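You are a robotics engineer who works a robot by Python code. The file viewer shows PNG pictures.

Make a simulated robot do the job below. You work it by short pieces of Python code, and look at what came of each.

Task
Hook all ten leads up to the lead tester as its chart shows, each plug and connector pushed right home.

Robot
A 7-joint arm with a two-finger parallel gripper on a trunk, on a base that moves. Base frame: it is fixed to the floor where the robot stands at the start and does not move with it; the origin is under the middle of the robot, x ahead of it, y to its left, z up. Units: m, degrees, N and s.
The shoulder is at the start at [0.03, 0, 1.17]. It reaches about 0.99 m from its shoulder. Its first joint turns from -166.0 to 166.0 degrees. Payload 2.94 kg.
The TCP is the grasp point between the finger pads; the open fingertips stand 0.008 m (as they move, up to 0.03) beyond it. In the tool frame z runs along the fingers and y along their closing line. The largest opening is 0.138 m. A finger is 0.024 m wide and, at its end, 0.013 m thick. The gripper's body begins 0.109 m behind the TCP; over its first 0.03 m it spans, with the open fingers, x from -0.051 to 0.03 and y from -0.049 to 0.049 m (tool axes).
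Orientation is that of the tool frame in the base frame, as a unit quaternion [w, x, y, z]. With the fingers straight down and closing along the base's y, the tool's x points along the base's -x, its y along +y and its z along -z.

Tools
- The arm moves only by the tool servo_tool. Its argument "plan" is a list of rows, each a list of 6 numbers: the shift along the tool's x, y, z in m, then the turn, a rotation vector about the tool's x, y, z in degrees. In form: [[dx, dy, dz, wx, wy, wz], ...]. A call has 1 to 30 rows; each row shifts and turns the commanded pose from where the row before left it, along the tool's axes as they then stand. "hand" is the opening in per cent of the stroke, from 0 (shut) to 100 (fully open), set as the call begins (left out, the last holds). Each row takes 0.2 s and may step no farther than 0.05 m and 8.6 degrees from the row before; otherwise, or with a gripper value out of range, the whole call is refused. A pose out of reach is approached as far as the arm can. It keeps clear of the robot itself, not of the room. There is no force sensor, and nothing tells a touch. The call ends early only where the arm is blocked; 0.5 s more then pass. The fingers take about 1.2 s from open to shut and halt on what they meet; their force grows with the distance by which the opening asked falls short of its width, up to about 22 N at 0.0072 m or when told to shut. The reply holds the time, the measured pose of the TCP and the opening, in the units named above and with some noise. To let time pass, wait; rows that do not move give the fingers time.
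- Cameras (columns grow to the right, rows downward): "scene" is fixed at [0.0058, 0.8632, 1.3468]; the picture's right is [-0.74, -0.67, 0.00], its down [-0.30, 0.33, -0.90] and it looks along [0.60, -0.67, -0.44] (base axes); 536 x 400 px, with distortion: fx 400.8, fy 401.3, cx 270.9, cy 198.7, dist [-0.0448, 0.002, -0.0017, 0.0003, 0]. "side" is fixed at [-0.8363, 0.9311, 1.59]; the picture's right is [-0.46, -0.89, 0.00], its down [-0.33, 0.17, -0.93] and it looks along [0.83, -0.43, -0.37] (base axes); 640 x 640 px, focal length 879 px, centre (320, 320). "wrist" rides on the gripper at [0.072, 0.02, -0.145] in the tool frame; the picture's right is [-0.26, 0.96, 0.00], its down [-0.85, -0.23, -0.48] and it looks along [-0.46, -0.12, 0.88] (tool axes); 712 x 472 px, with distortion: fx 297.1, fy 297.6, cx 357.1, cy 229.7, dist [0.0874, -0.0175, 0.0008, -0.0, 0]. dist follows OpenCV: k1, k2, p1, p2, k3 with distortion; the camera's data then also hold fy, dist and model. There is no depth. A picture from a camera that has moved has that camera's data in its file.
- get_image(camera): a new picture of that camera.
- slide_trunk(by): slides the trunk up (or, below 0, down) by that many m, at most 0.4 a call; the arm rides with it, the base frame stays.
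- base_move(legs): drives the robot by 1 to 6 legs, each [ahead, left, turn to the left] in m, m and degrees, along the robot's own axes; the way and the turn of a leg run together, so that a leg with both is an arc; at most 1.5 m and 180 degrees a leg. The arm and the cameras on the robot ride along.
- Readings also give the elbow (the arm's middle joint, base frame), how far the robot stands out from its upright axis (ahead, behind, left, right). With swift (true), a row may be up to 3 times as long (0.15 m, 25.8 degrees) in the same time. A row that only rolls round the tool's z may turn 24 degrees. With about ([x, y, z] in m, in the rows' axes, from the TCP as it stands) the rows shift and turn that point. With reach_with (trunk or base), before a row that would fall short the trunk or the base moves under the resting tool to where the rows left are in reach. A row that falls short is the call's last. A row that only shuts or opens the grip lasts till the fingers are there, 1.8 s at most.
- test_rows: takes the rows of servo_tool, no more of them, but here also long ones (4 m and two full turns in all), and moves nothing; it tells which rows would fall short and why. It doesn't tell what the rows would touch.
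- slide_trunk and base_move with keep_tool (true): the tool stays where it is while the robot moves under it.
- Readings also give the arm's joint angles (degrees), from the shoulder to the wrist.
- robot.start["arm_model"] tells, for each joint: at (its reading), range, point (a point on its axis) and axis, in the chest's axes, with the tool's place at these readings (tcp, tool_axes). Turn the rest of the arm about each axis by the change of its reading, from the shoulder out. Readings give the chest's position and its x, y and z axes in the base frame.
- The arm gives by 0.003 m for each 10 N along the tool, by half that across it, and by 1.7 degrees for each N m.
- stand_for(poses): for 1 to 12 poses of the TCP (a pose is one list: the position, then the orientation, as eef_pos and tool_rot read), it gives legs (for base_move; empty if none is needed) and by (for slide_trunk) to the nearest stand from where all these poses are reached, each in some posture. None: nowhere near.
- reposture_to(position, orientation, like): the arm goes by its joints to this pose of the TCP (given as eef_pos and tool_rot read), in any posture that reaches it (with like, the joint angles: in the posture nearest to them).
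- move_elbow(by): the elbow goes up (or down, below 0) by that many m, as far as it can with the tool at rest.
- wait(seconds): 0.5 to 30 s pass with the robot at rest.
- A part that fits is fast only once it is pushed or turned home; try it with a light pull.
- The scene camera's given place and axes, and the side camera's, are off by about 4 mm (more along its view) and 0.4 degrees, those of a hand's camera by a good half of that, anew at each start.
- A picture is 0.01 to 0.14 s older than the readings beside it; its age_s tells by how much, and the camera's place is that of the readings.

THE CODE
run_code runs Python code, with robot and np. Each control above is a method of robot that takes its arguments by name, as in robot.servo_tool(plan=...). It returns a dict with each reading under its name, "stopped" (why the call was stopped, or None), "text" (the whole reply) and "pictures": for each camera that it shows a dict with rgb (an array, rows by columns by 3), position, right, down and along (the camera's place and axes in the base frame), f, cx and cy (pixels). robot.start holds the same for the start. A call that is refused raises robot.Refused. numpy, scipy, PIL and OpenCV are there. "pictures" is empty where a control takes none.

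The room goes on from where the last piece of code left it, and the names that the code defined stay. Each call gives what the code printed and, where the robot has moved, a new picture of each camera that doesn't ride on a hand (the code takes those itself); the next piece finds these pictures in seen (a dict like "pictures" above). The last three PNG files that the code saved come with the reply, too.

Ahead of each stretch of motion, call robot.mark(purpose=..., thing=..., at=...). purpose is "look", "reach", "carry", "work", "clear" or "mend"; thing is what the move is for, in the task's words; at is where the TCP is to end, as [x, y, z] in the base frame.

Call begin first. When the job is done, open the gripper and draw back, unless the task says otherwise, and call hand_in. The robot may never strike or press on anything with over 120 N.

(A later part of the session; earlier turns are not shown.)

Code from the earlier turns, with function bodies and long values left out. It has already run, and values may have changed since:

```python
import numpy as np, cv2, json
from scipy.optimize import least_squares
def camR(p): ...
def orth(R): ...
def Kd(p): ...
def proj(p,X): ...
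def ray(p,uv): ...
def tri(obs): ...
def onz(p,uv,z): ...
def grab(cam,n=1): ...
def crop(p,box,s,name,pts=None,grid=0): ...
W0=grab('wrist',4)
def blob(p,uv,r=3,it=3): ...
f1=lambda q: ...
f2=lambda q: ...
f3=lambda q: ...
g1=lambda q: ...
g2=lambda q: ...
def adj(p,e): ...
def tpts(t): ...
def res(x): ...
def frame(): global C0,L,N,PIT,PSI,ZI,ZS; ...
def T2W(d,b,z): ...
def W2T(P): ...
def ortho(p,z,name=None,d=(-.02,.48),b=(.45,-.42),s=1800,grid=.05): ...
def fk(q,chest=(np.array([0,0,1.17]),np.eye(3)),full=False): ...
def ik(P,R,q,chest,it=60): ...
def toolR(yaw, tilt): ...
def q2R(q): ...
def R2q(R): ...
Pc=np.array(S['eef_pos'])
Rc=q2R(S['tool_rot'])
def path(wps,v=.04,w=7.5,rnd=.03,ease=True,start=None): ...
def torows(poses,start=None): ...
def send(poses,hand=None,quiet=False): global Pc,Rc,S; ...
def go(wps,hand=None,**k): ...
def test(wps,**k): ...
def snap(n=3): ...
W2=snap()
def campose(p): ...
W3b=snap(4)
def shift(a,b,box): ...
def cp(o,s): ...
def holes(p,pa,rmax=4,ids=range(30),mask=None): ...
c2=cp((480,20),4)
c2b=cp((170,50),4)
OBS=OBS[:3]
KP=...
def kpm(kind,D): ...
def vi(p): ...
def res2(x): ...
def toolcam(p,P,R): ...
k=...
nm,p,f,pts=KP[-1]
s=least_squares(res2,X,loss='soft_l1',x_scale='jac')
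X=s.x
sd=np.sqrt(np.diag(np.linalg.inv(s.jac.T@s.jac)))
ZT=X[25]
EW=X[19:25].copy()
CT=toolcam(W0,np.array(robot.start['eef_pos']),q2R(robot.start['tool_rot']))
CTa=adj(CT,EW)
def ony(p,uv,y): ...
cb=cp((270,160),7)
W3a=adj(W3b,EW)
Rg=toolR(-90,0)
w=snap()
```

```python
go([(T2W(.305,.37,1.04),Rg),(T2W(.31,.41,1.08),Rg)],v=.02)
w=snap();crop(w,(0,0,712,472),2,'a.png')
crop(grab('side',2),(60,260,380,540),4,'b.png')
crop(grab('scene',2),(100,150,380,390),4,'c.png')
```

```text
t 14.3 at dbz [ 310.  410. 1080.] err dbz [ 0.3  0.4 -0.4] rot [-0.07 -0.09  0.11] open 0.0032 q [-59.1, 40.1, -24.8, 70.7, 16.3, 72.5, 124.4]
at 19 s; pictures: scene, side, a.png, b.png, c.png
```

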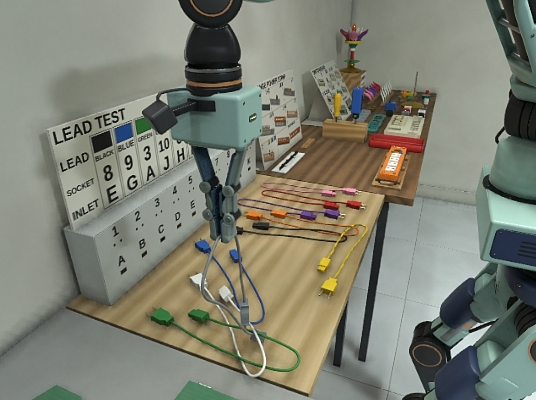

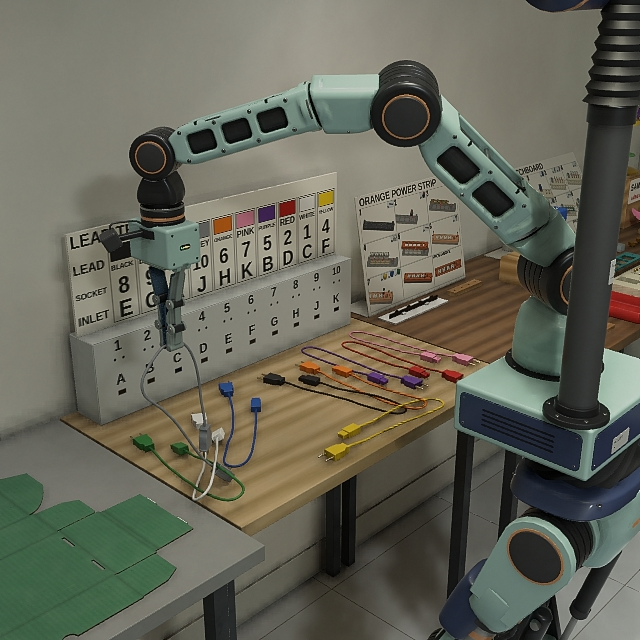

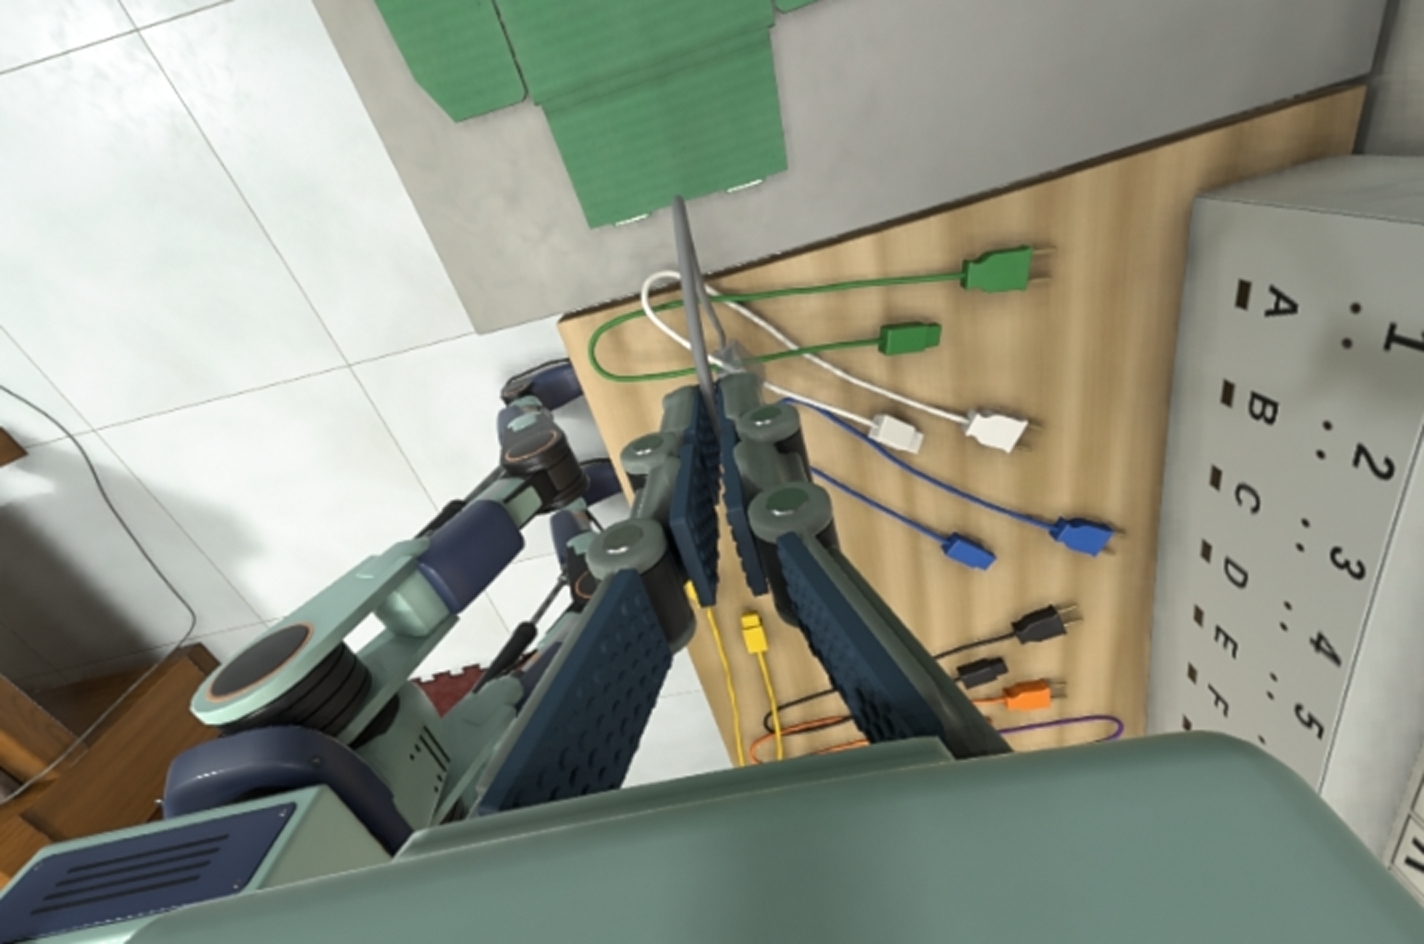

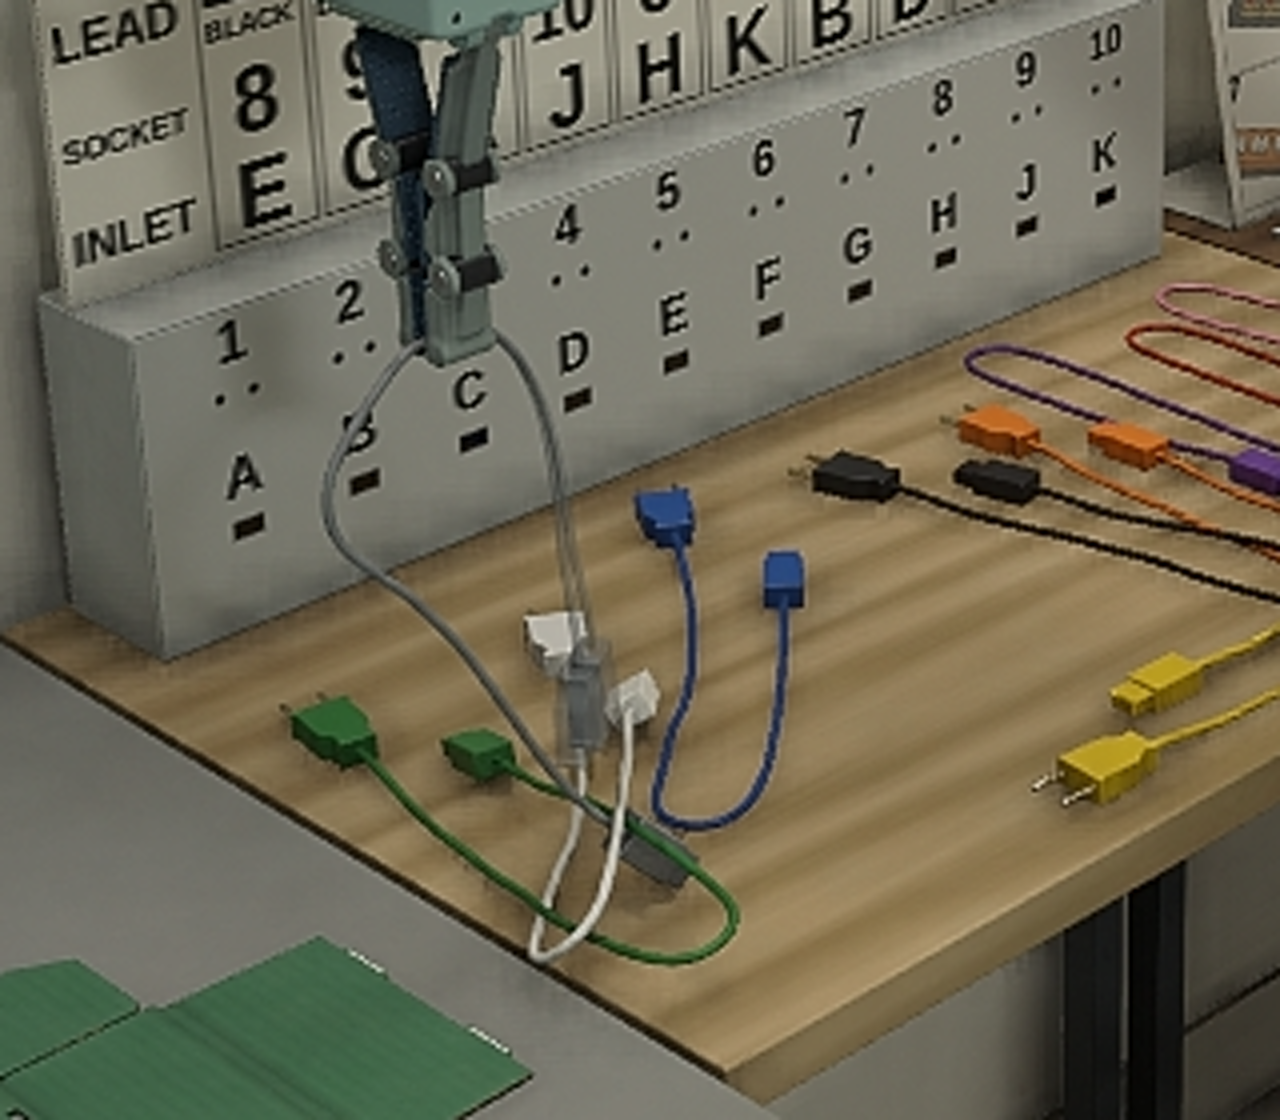

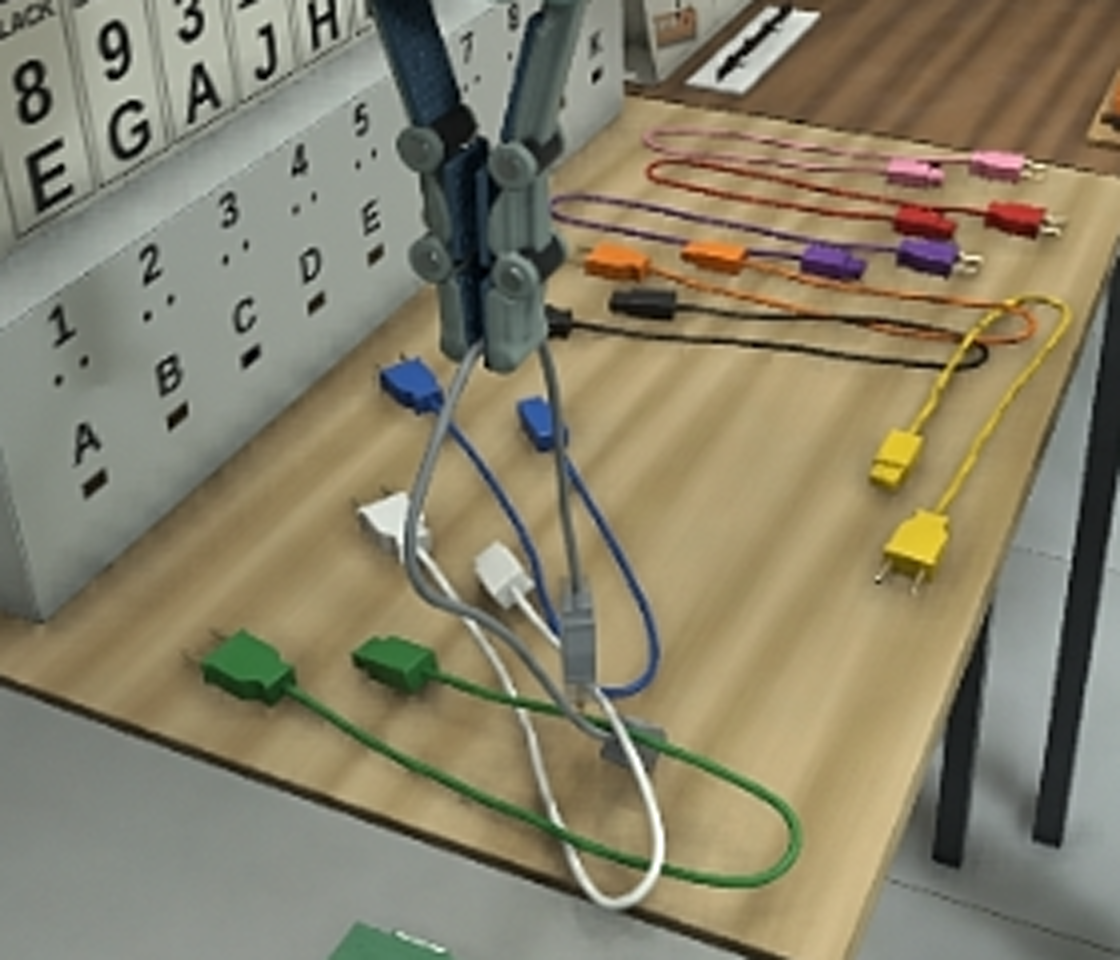

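```python
go([(T2W(.31,.43,1.13),Rg),(T2W(.31,.42,1.20),Rg)],v=.02)
a=grab('side',1);b=grab('scene',1)
crop(a,(60,220,380,540),4,'b.png')
crop(b,(100,130,380,390),4,'c.png')
```

```text
t 20.8 at dbz [ 310.  420. 1200.] err dbz [ 1.3 -0.8 -0.3] rot [-0.07 -0.09  0.11] open 0.0032 q [-56.9, 39.1, -25.0, 52.1, 15.3, 91.4, 127.3]
at 21 s; pictures: scene, side, b.png, c.png
```

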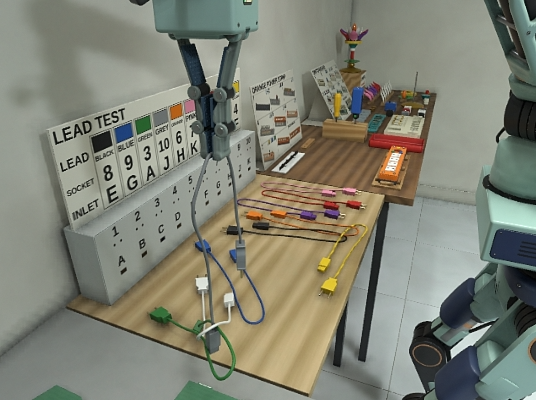

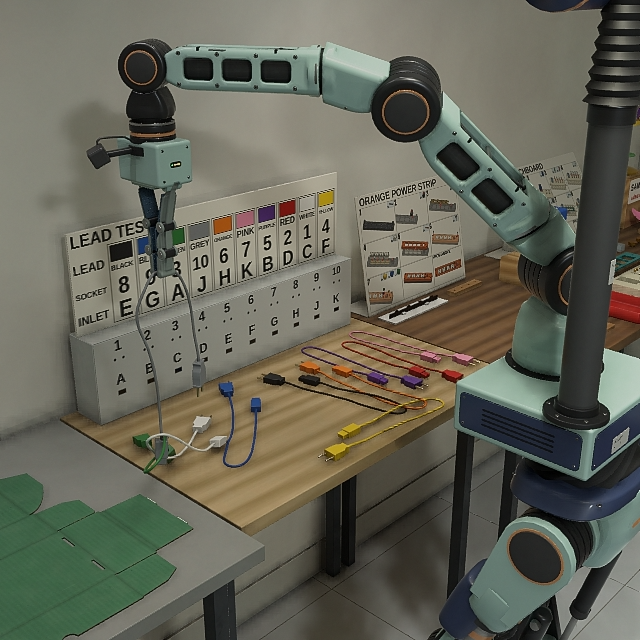

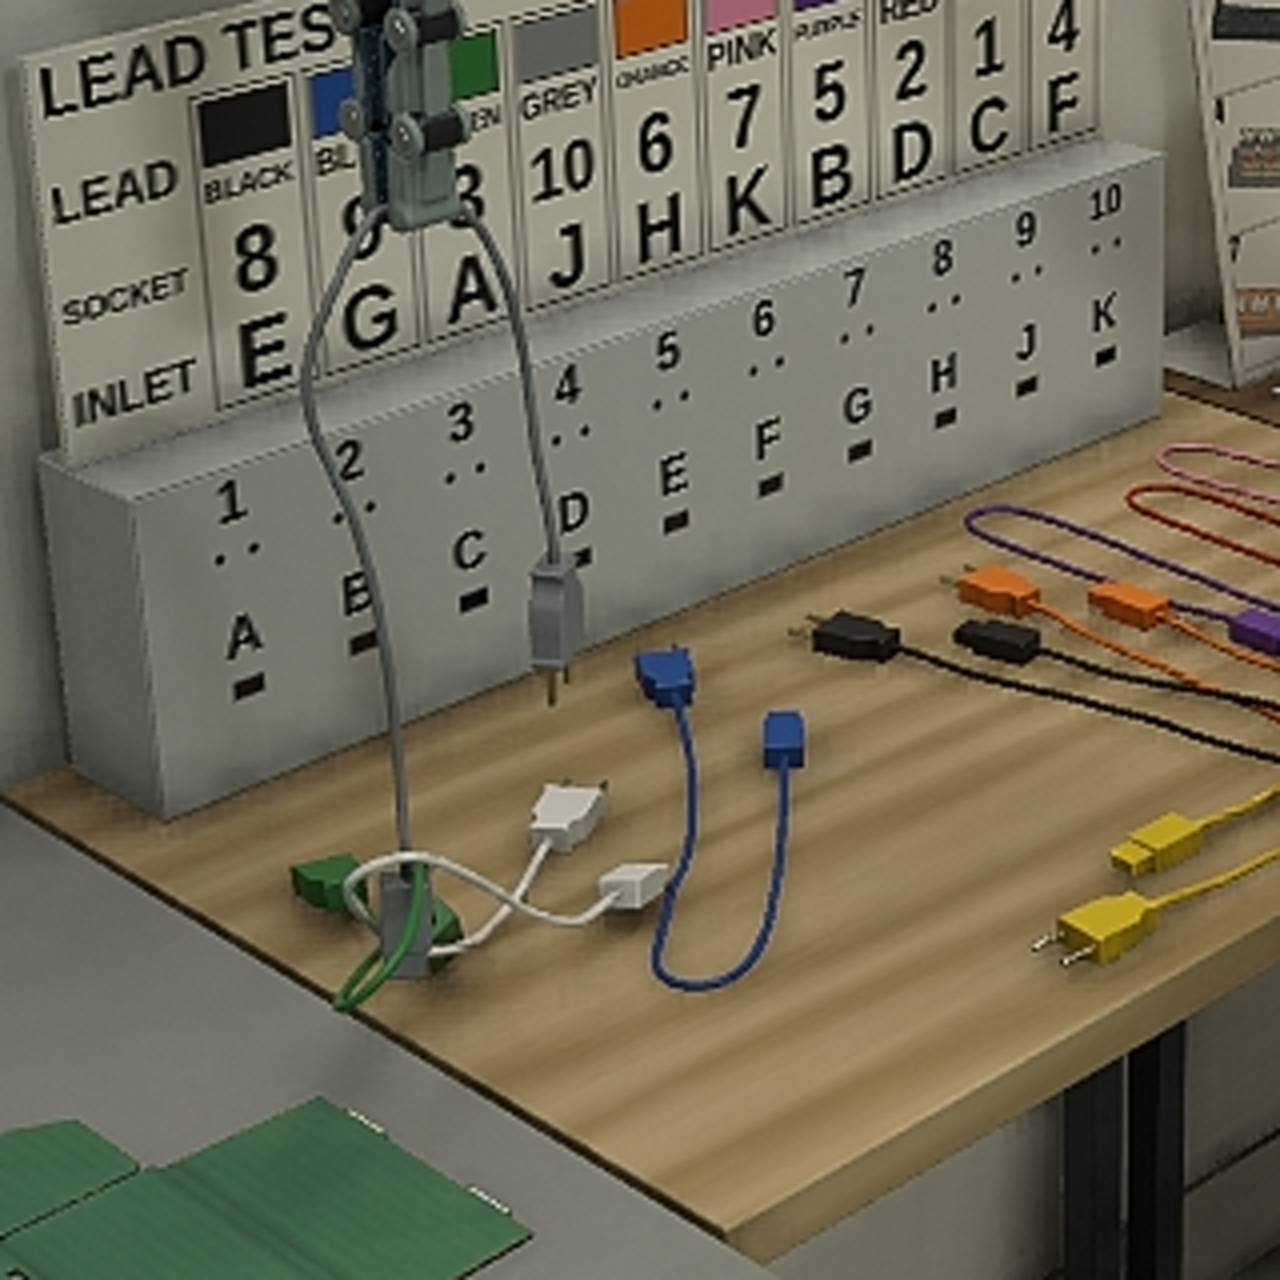

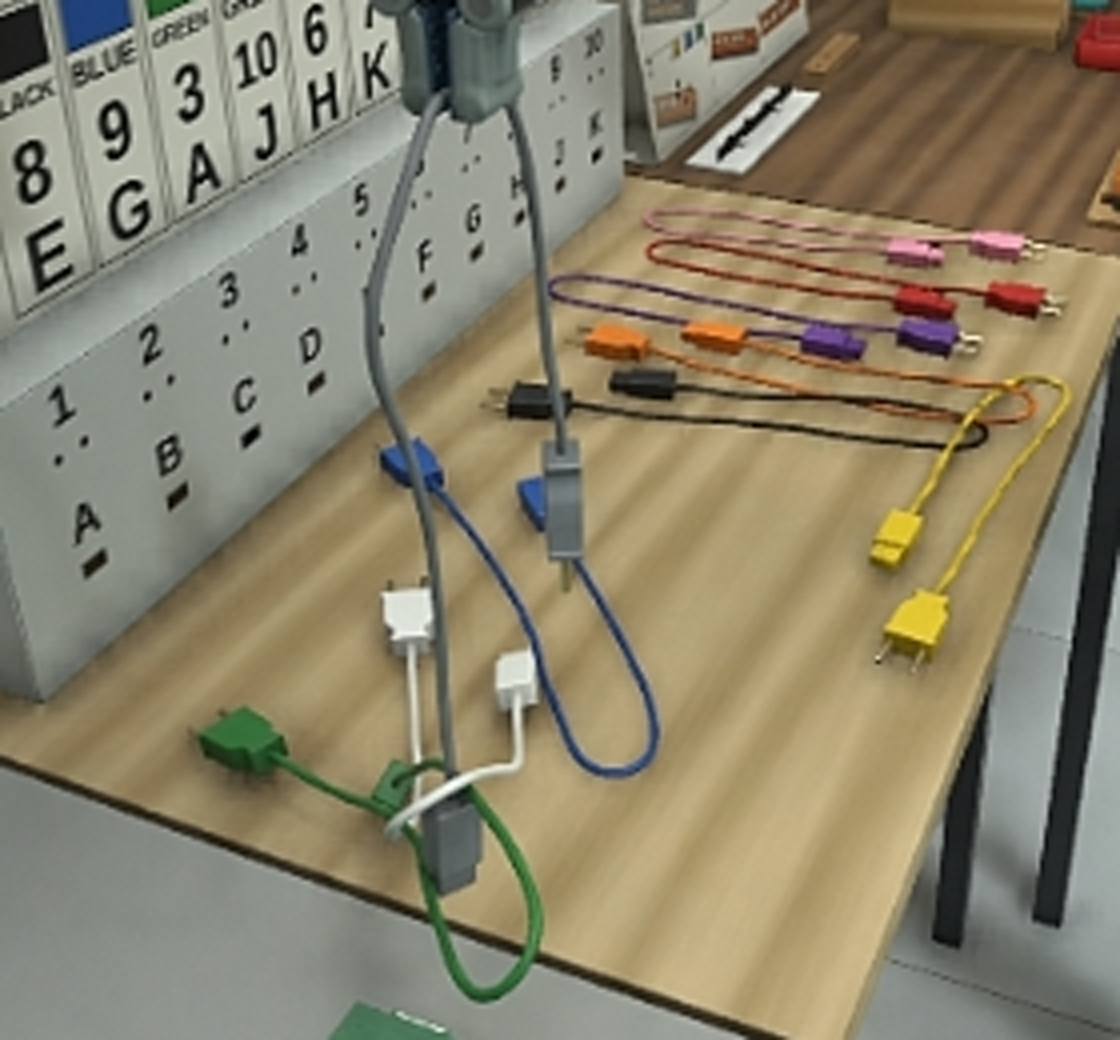

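```python
w=snap(1);a=grab('side',2);b=grab('scene',2)
crop(w,(280,130,500,300),7,'a.png')
crop(a,(120,405,250,490),11,'b.png')
crop(b,(140,265,270,390),10,'c.png')
print(robot.wait(seconds=.5)['t'] if False else '')
```

```text
at 21 s; pictures: a.png, b.png, c.png
```

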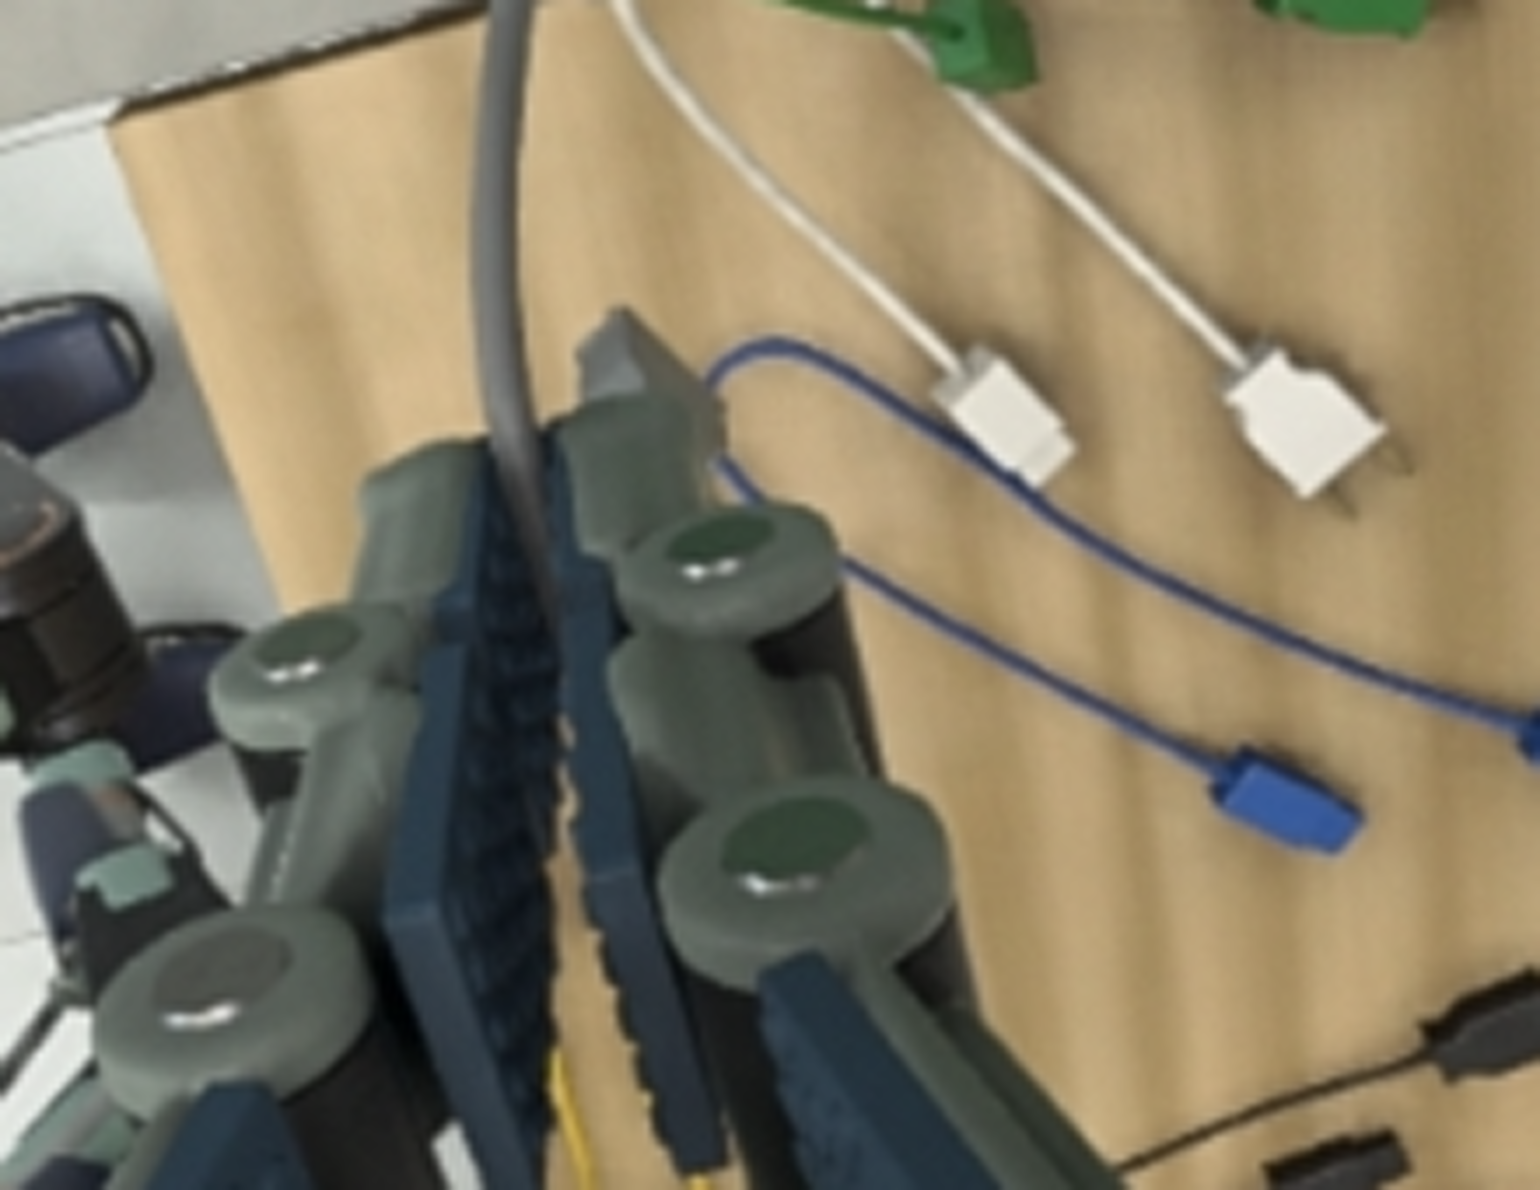

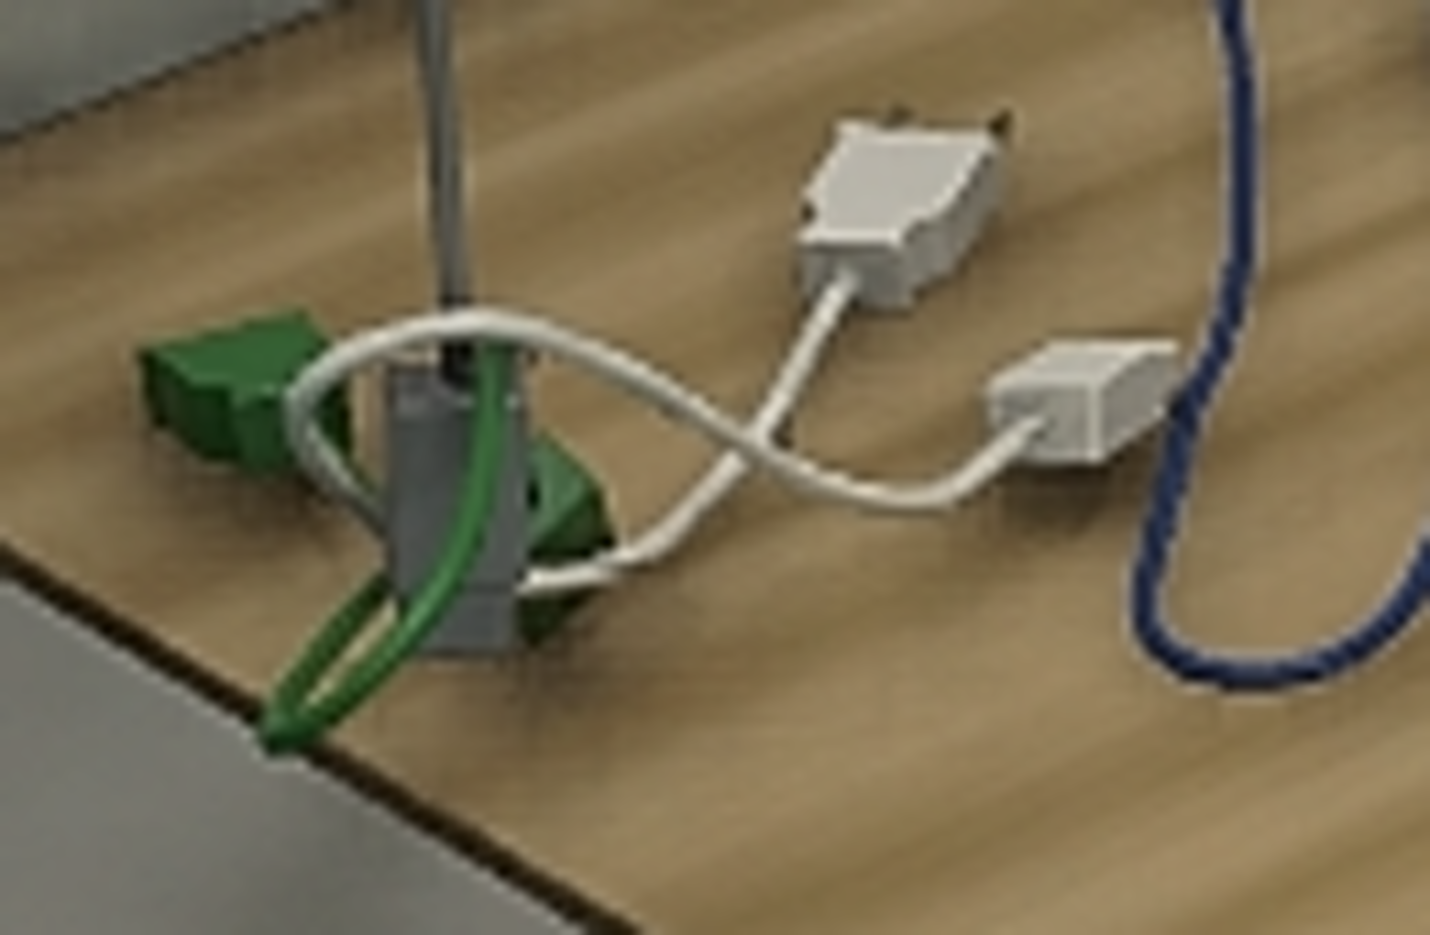

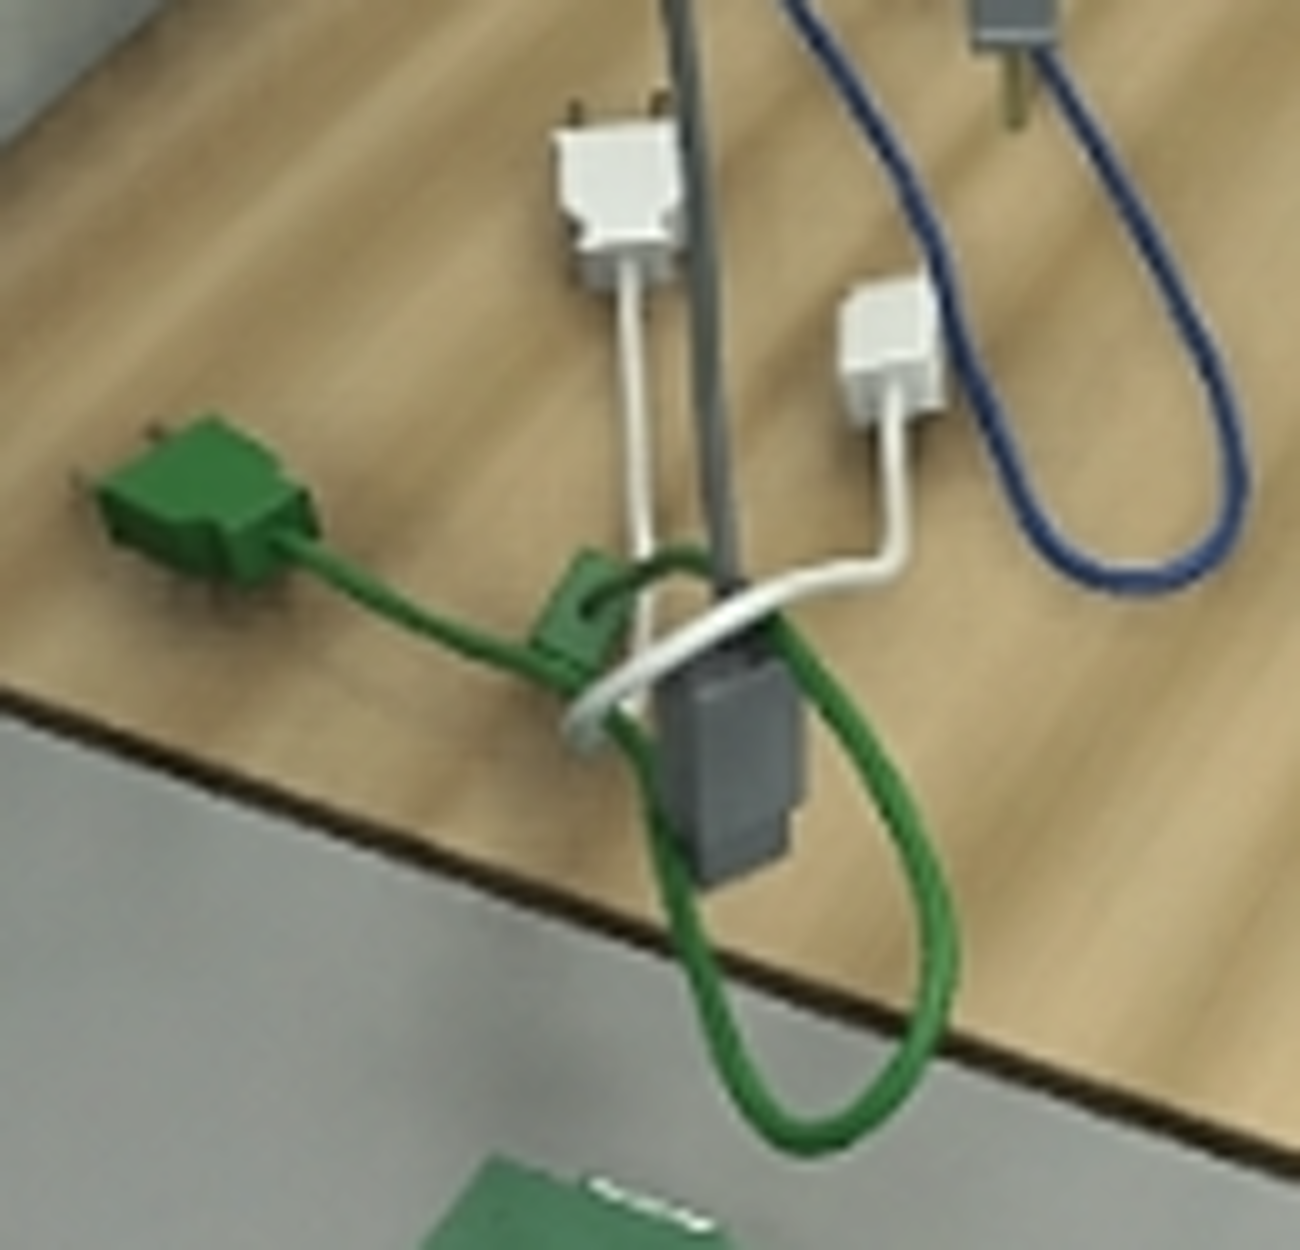

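```python
print(W2T(tri([(adj(b,X[7:13]),cp((140,265),10)((740,875))),(adj(a,X[13:19]),cp((120,405),11)((460,655)))])[0]))
go([(T2W(.325,.40,1.15),Rg),(T2W(.38,.31,1.115),Rg),(T2W(.41,.25,1.115),Rg)],v=.025)
a=grab('side',1);b=grab('scene',1)
crop(a,(100,280,380,540),4,'b.png')
crop(b,(130,170,390,400),4,'c.png')
```

```text
[0.2912 0.431  0.8489]
t 23.9 at dbz [ 410.  250. 1115.] err dbz [ 0.2  1.7 -2.6] rot [-0.07 -0.09  0.11] open 0.0032 q [-63.9, 9.4, -28.1, 109.9, 4.9, 61.8, 123.6]
at 25 s; pictures: scene, side, b.png, c.png
```

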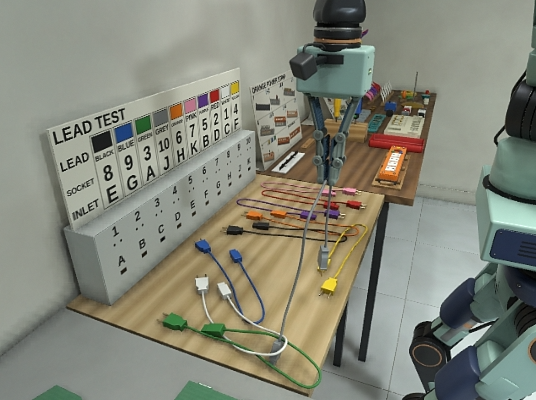

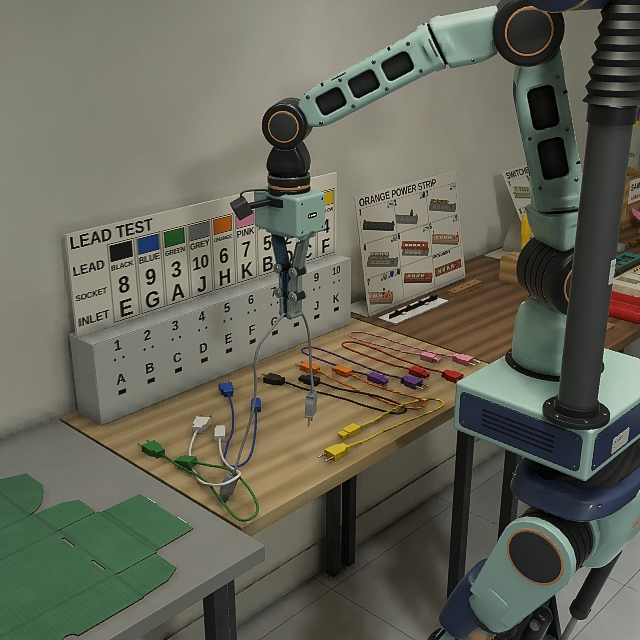

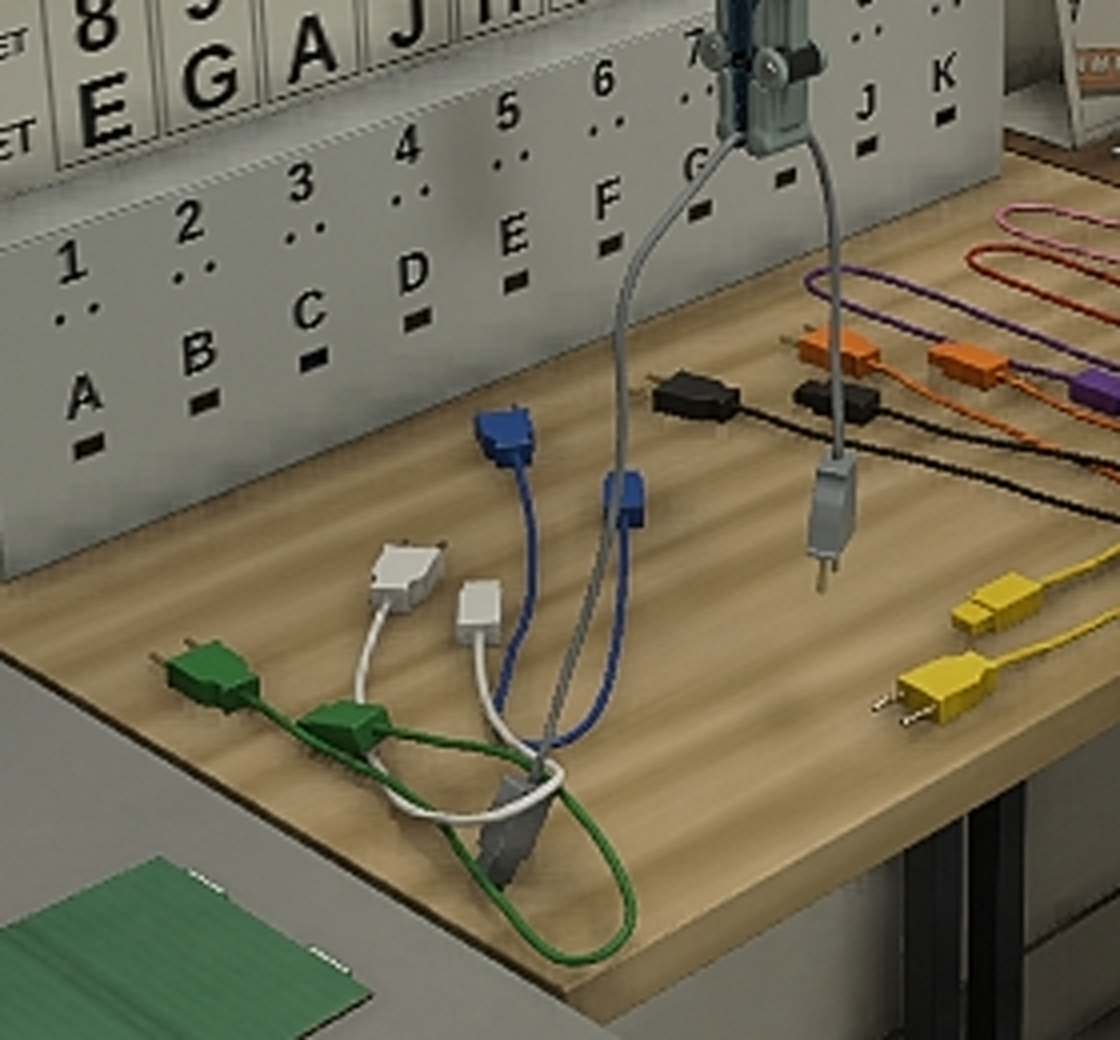

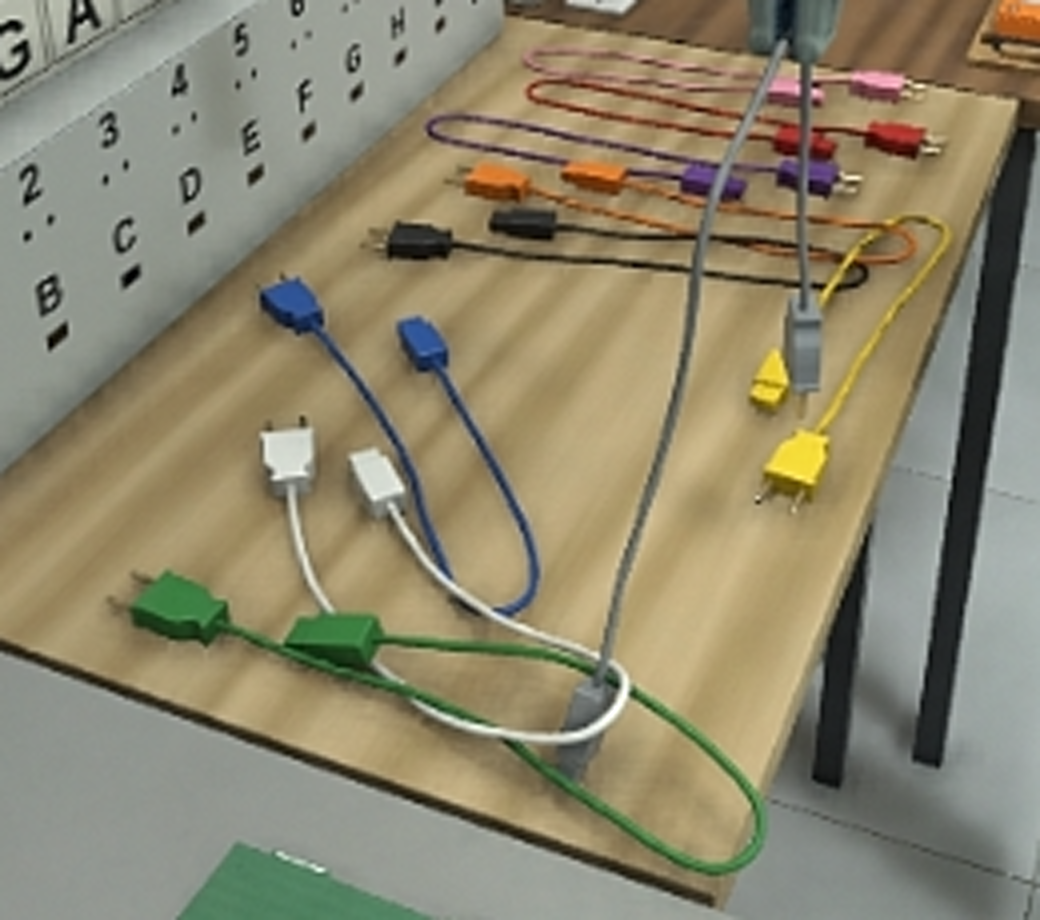

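```python
go([(T2W(.34,.165,1.045),Rg)],v=.025)
w=snap(1);a=grab('side',1);b=grab('scene',1)
crop(w,(0,0,712,472),2,'a.png')
crop(a,(120,380,340,530),6,'b.png')
crop(b,(150,250,350,400),6,'c.png')
```

```text
t 30.7 at dbz [ 340.  165. 1045.] err dbz [0.  1.2 0.4] rot [0.   0.   0.11] open 0.0032 q [-51.3, 18.5, -32.7, 112.2, 12.4, 52.7, 102.1]
at 32 s; pictures: scene, side, a.png, b.png, c.png
```

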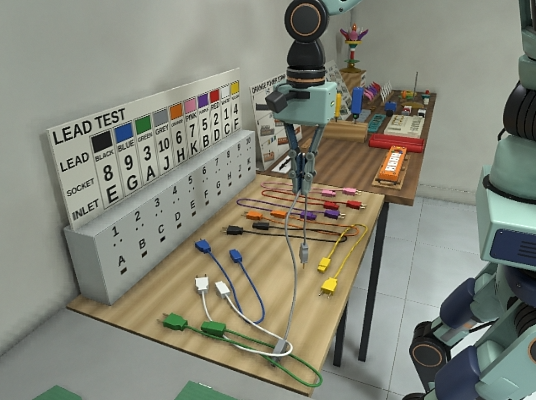

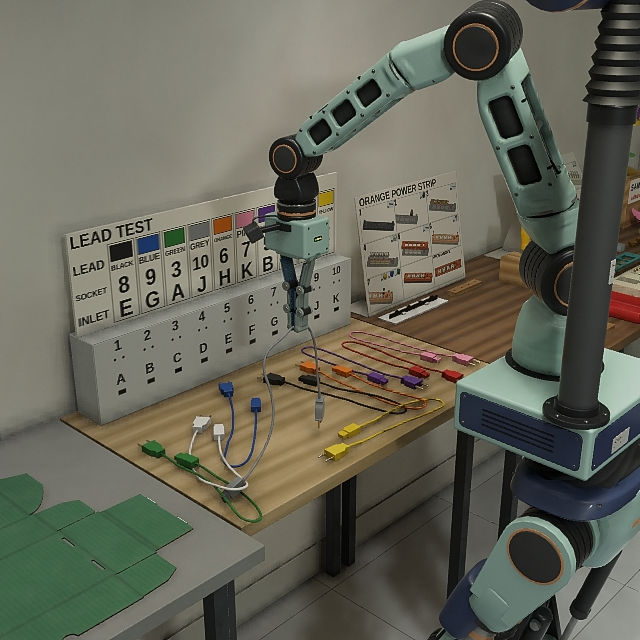

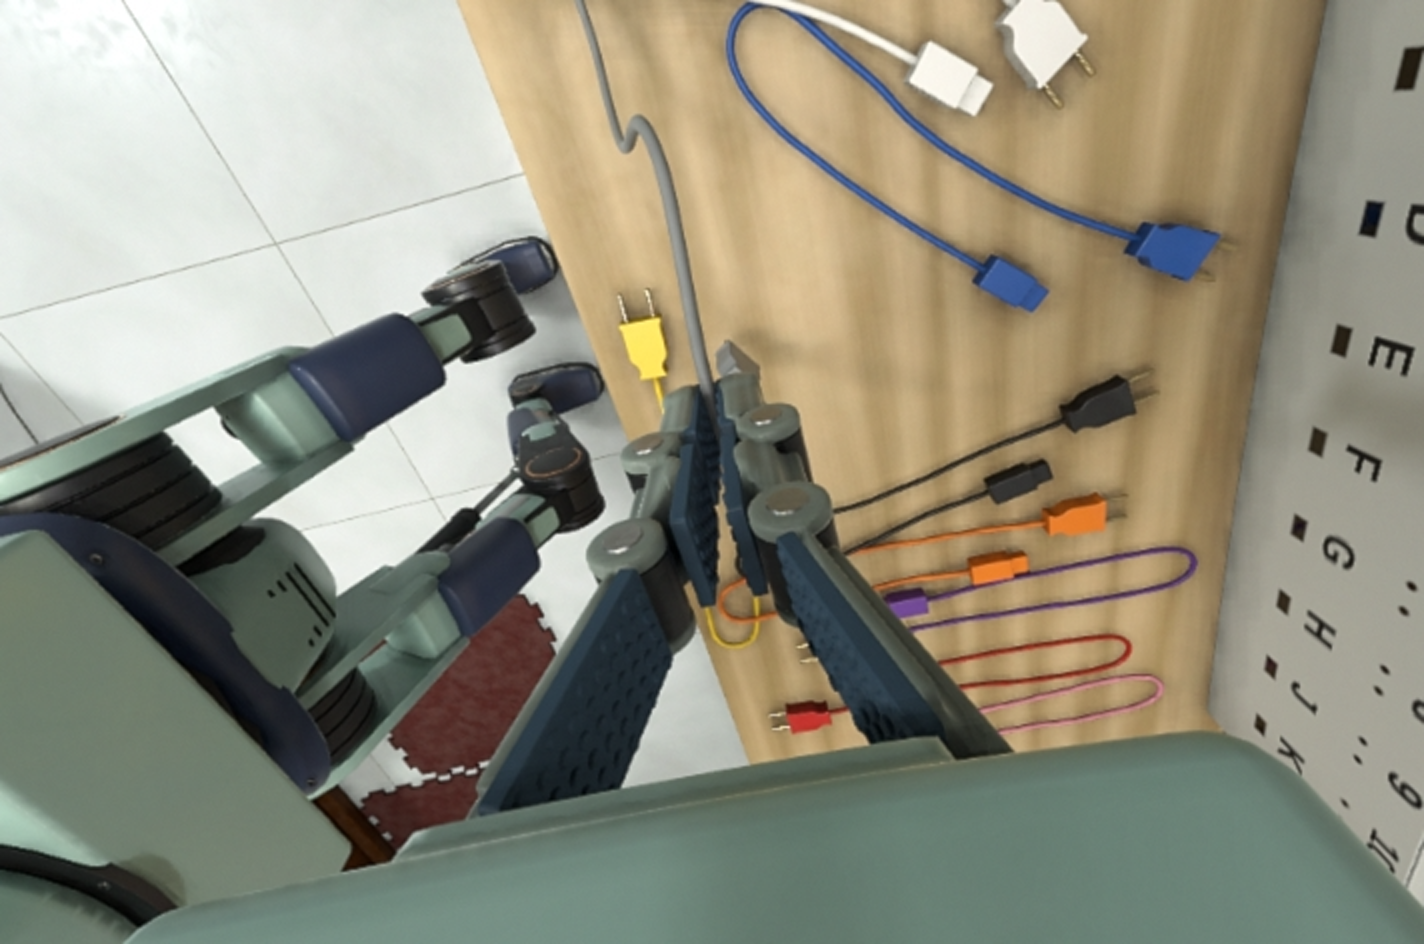

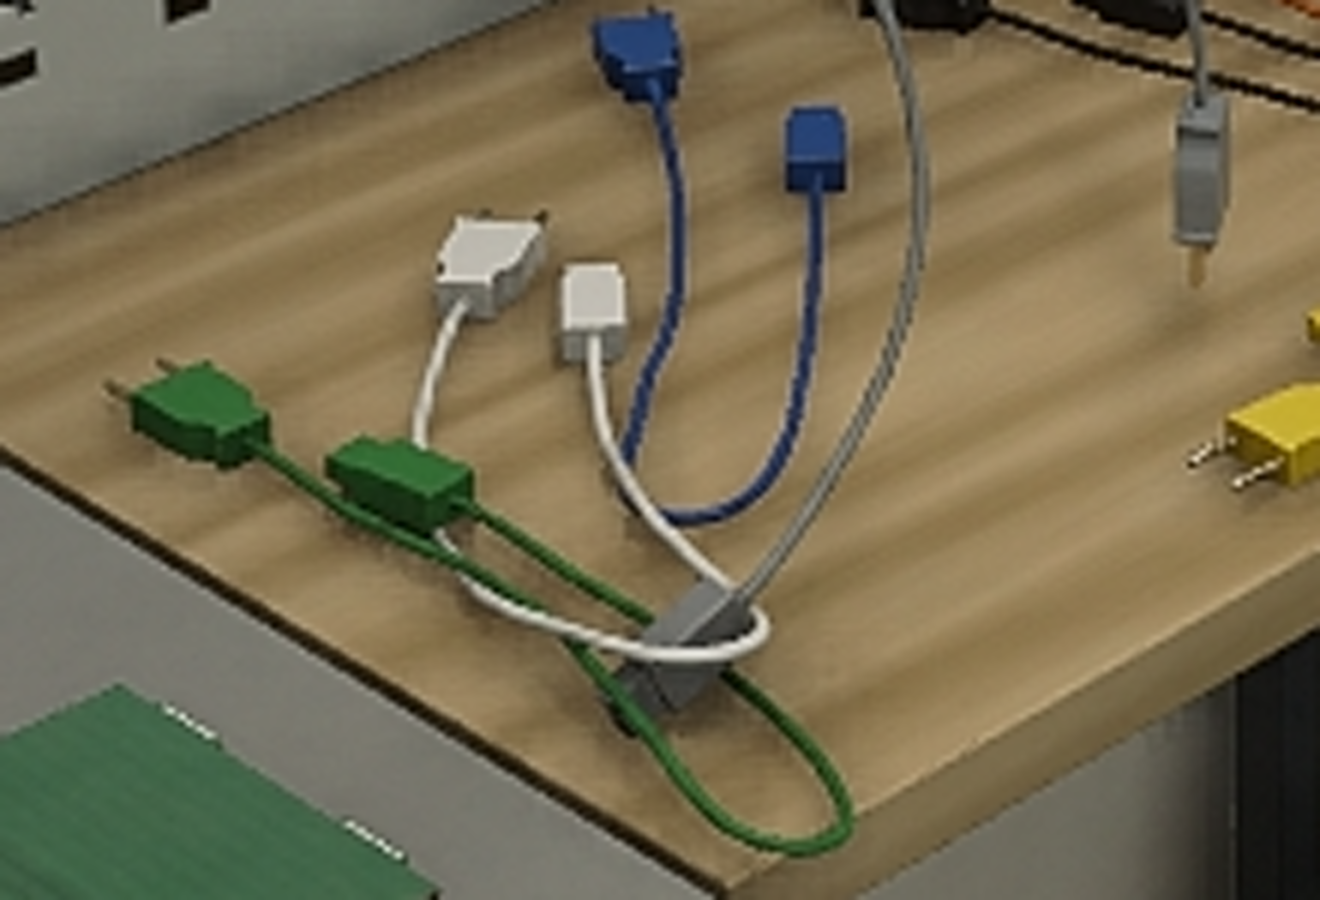

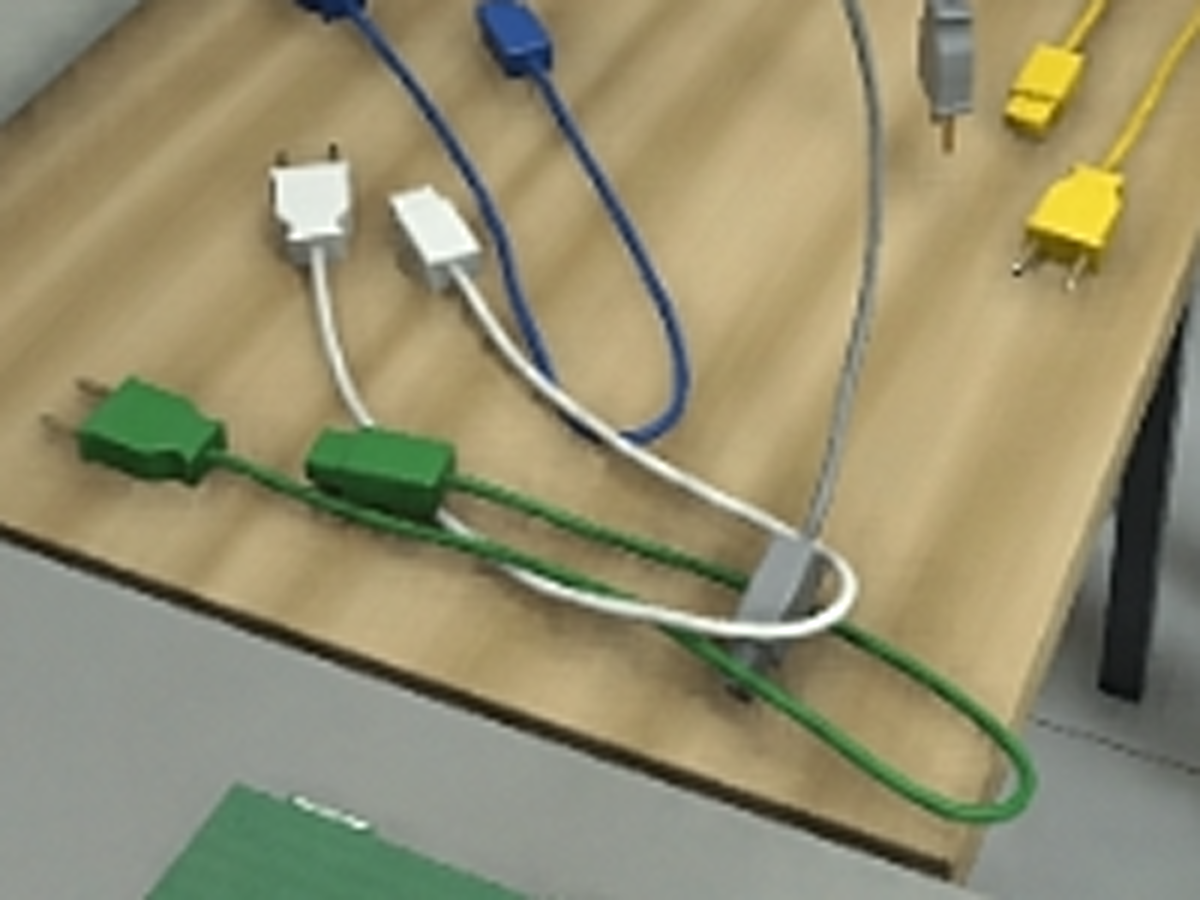

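```python
go([(T2W(.325,.15,.995),Rg)],v=.025)
go([(T2W(.325,.16,1.065),Rg)],v=.025)
a=grab('side',1);b=grab('scene',1)
crop(a,(120,380,340,530),6,'b.png')
crop(b,(150,250,350,400),6,'c.png')
```

```text
t 37.5 at dbz [325. 150. 995.] err dbz [-0.1 -0.  -0.7] rot [ 0.09 -0.07  0.02] open 0.0032 q [-46.1, 24.7, -30.5, 113.6, 17.1, 46.0, 95.8] 
t 39.0 at dbz [ 325.  160. 1065.] err dbz [ 0.1 -1.5 -0.6] rot [-0.16 -0.03  0.11] open 0.0032 q [-49.4, 18.4, -32.7, 108.9, 11.8, 56.0, 101.2]
at 40 s; pictures: scene, side, b.png, c.png
```

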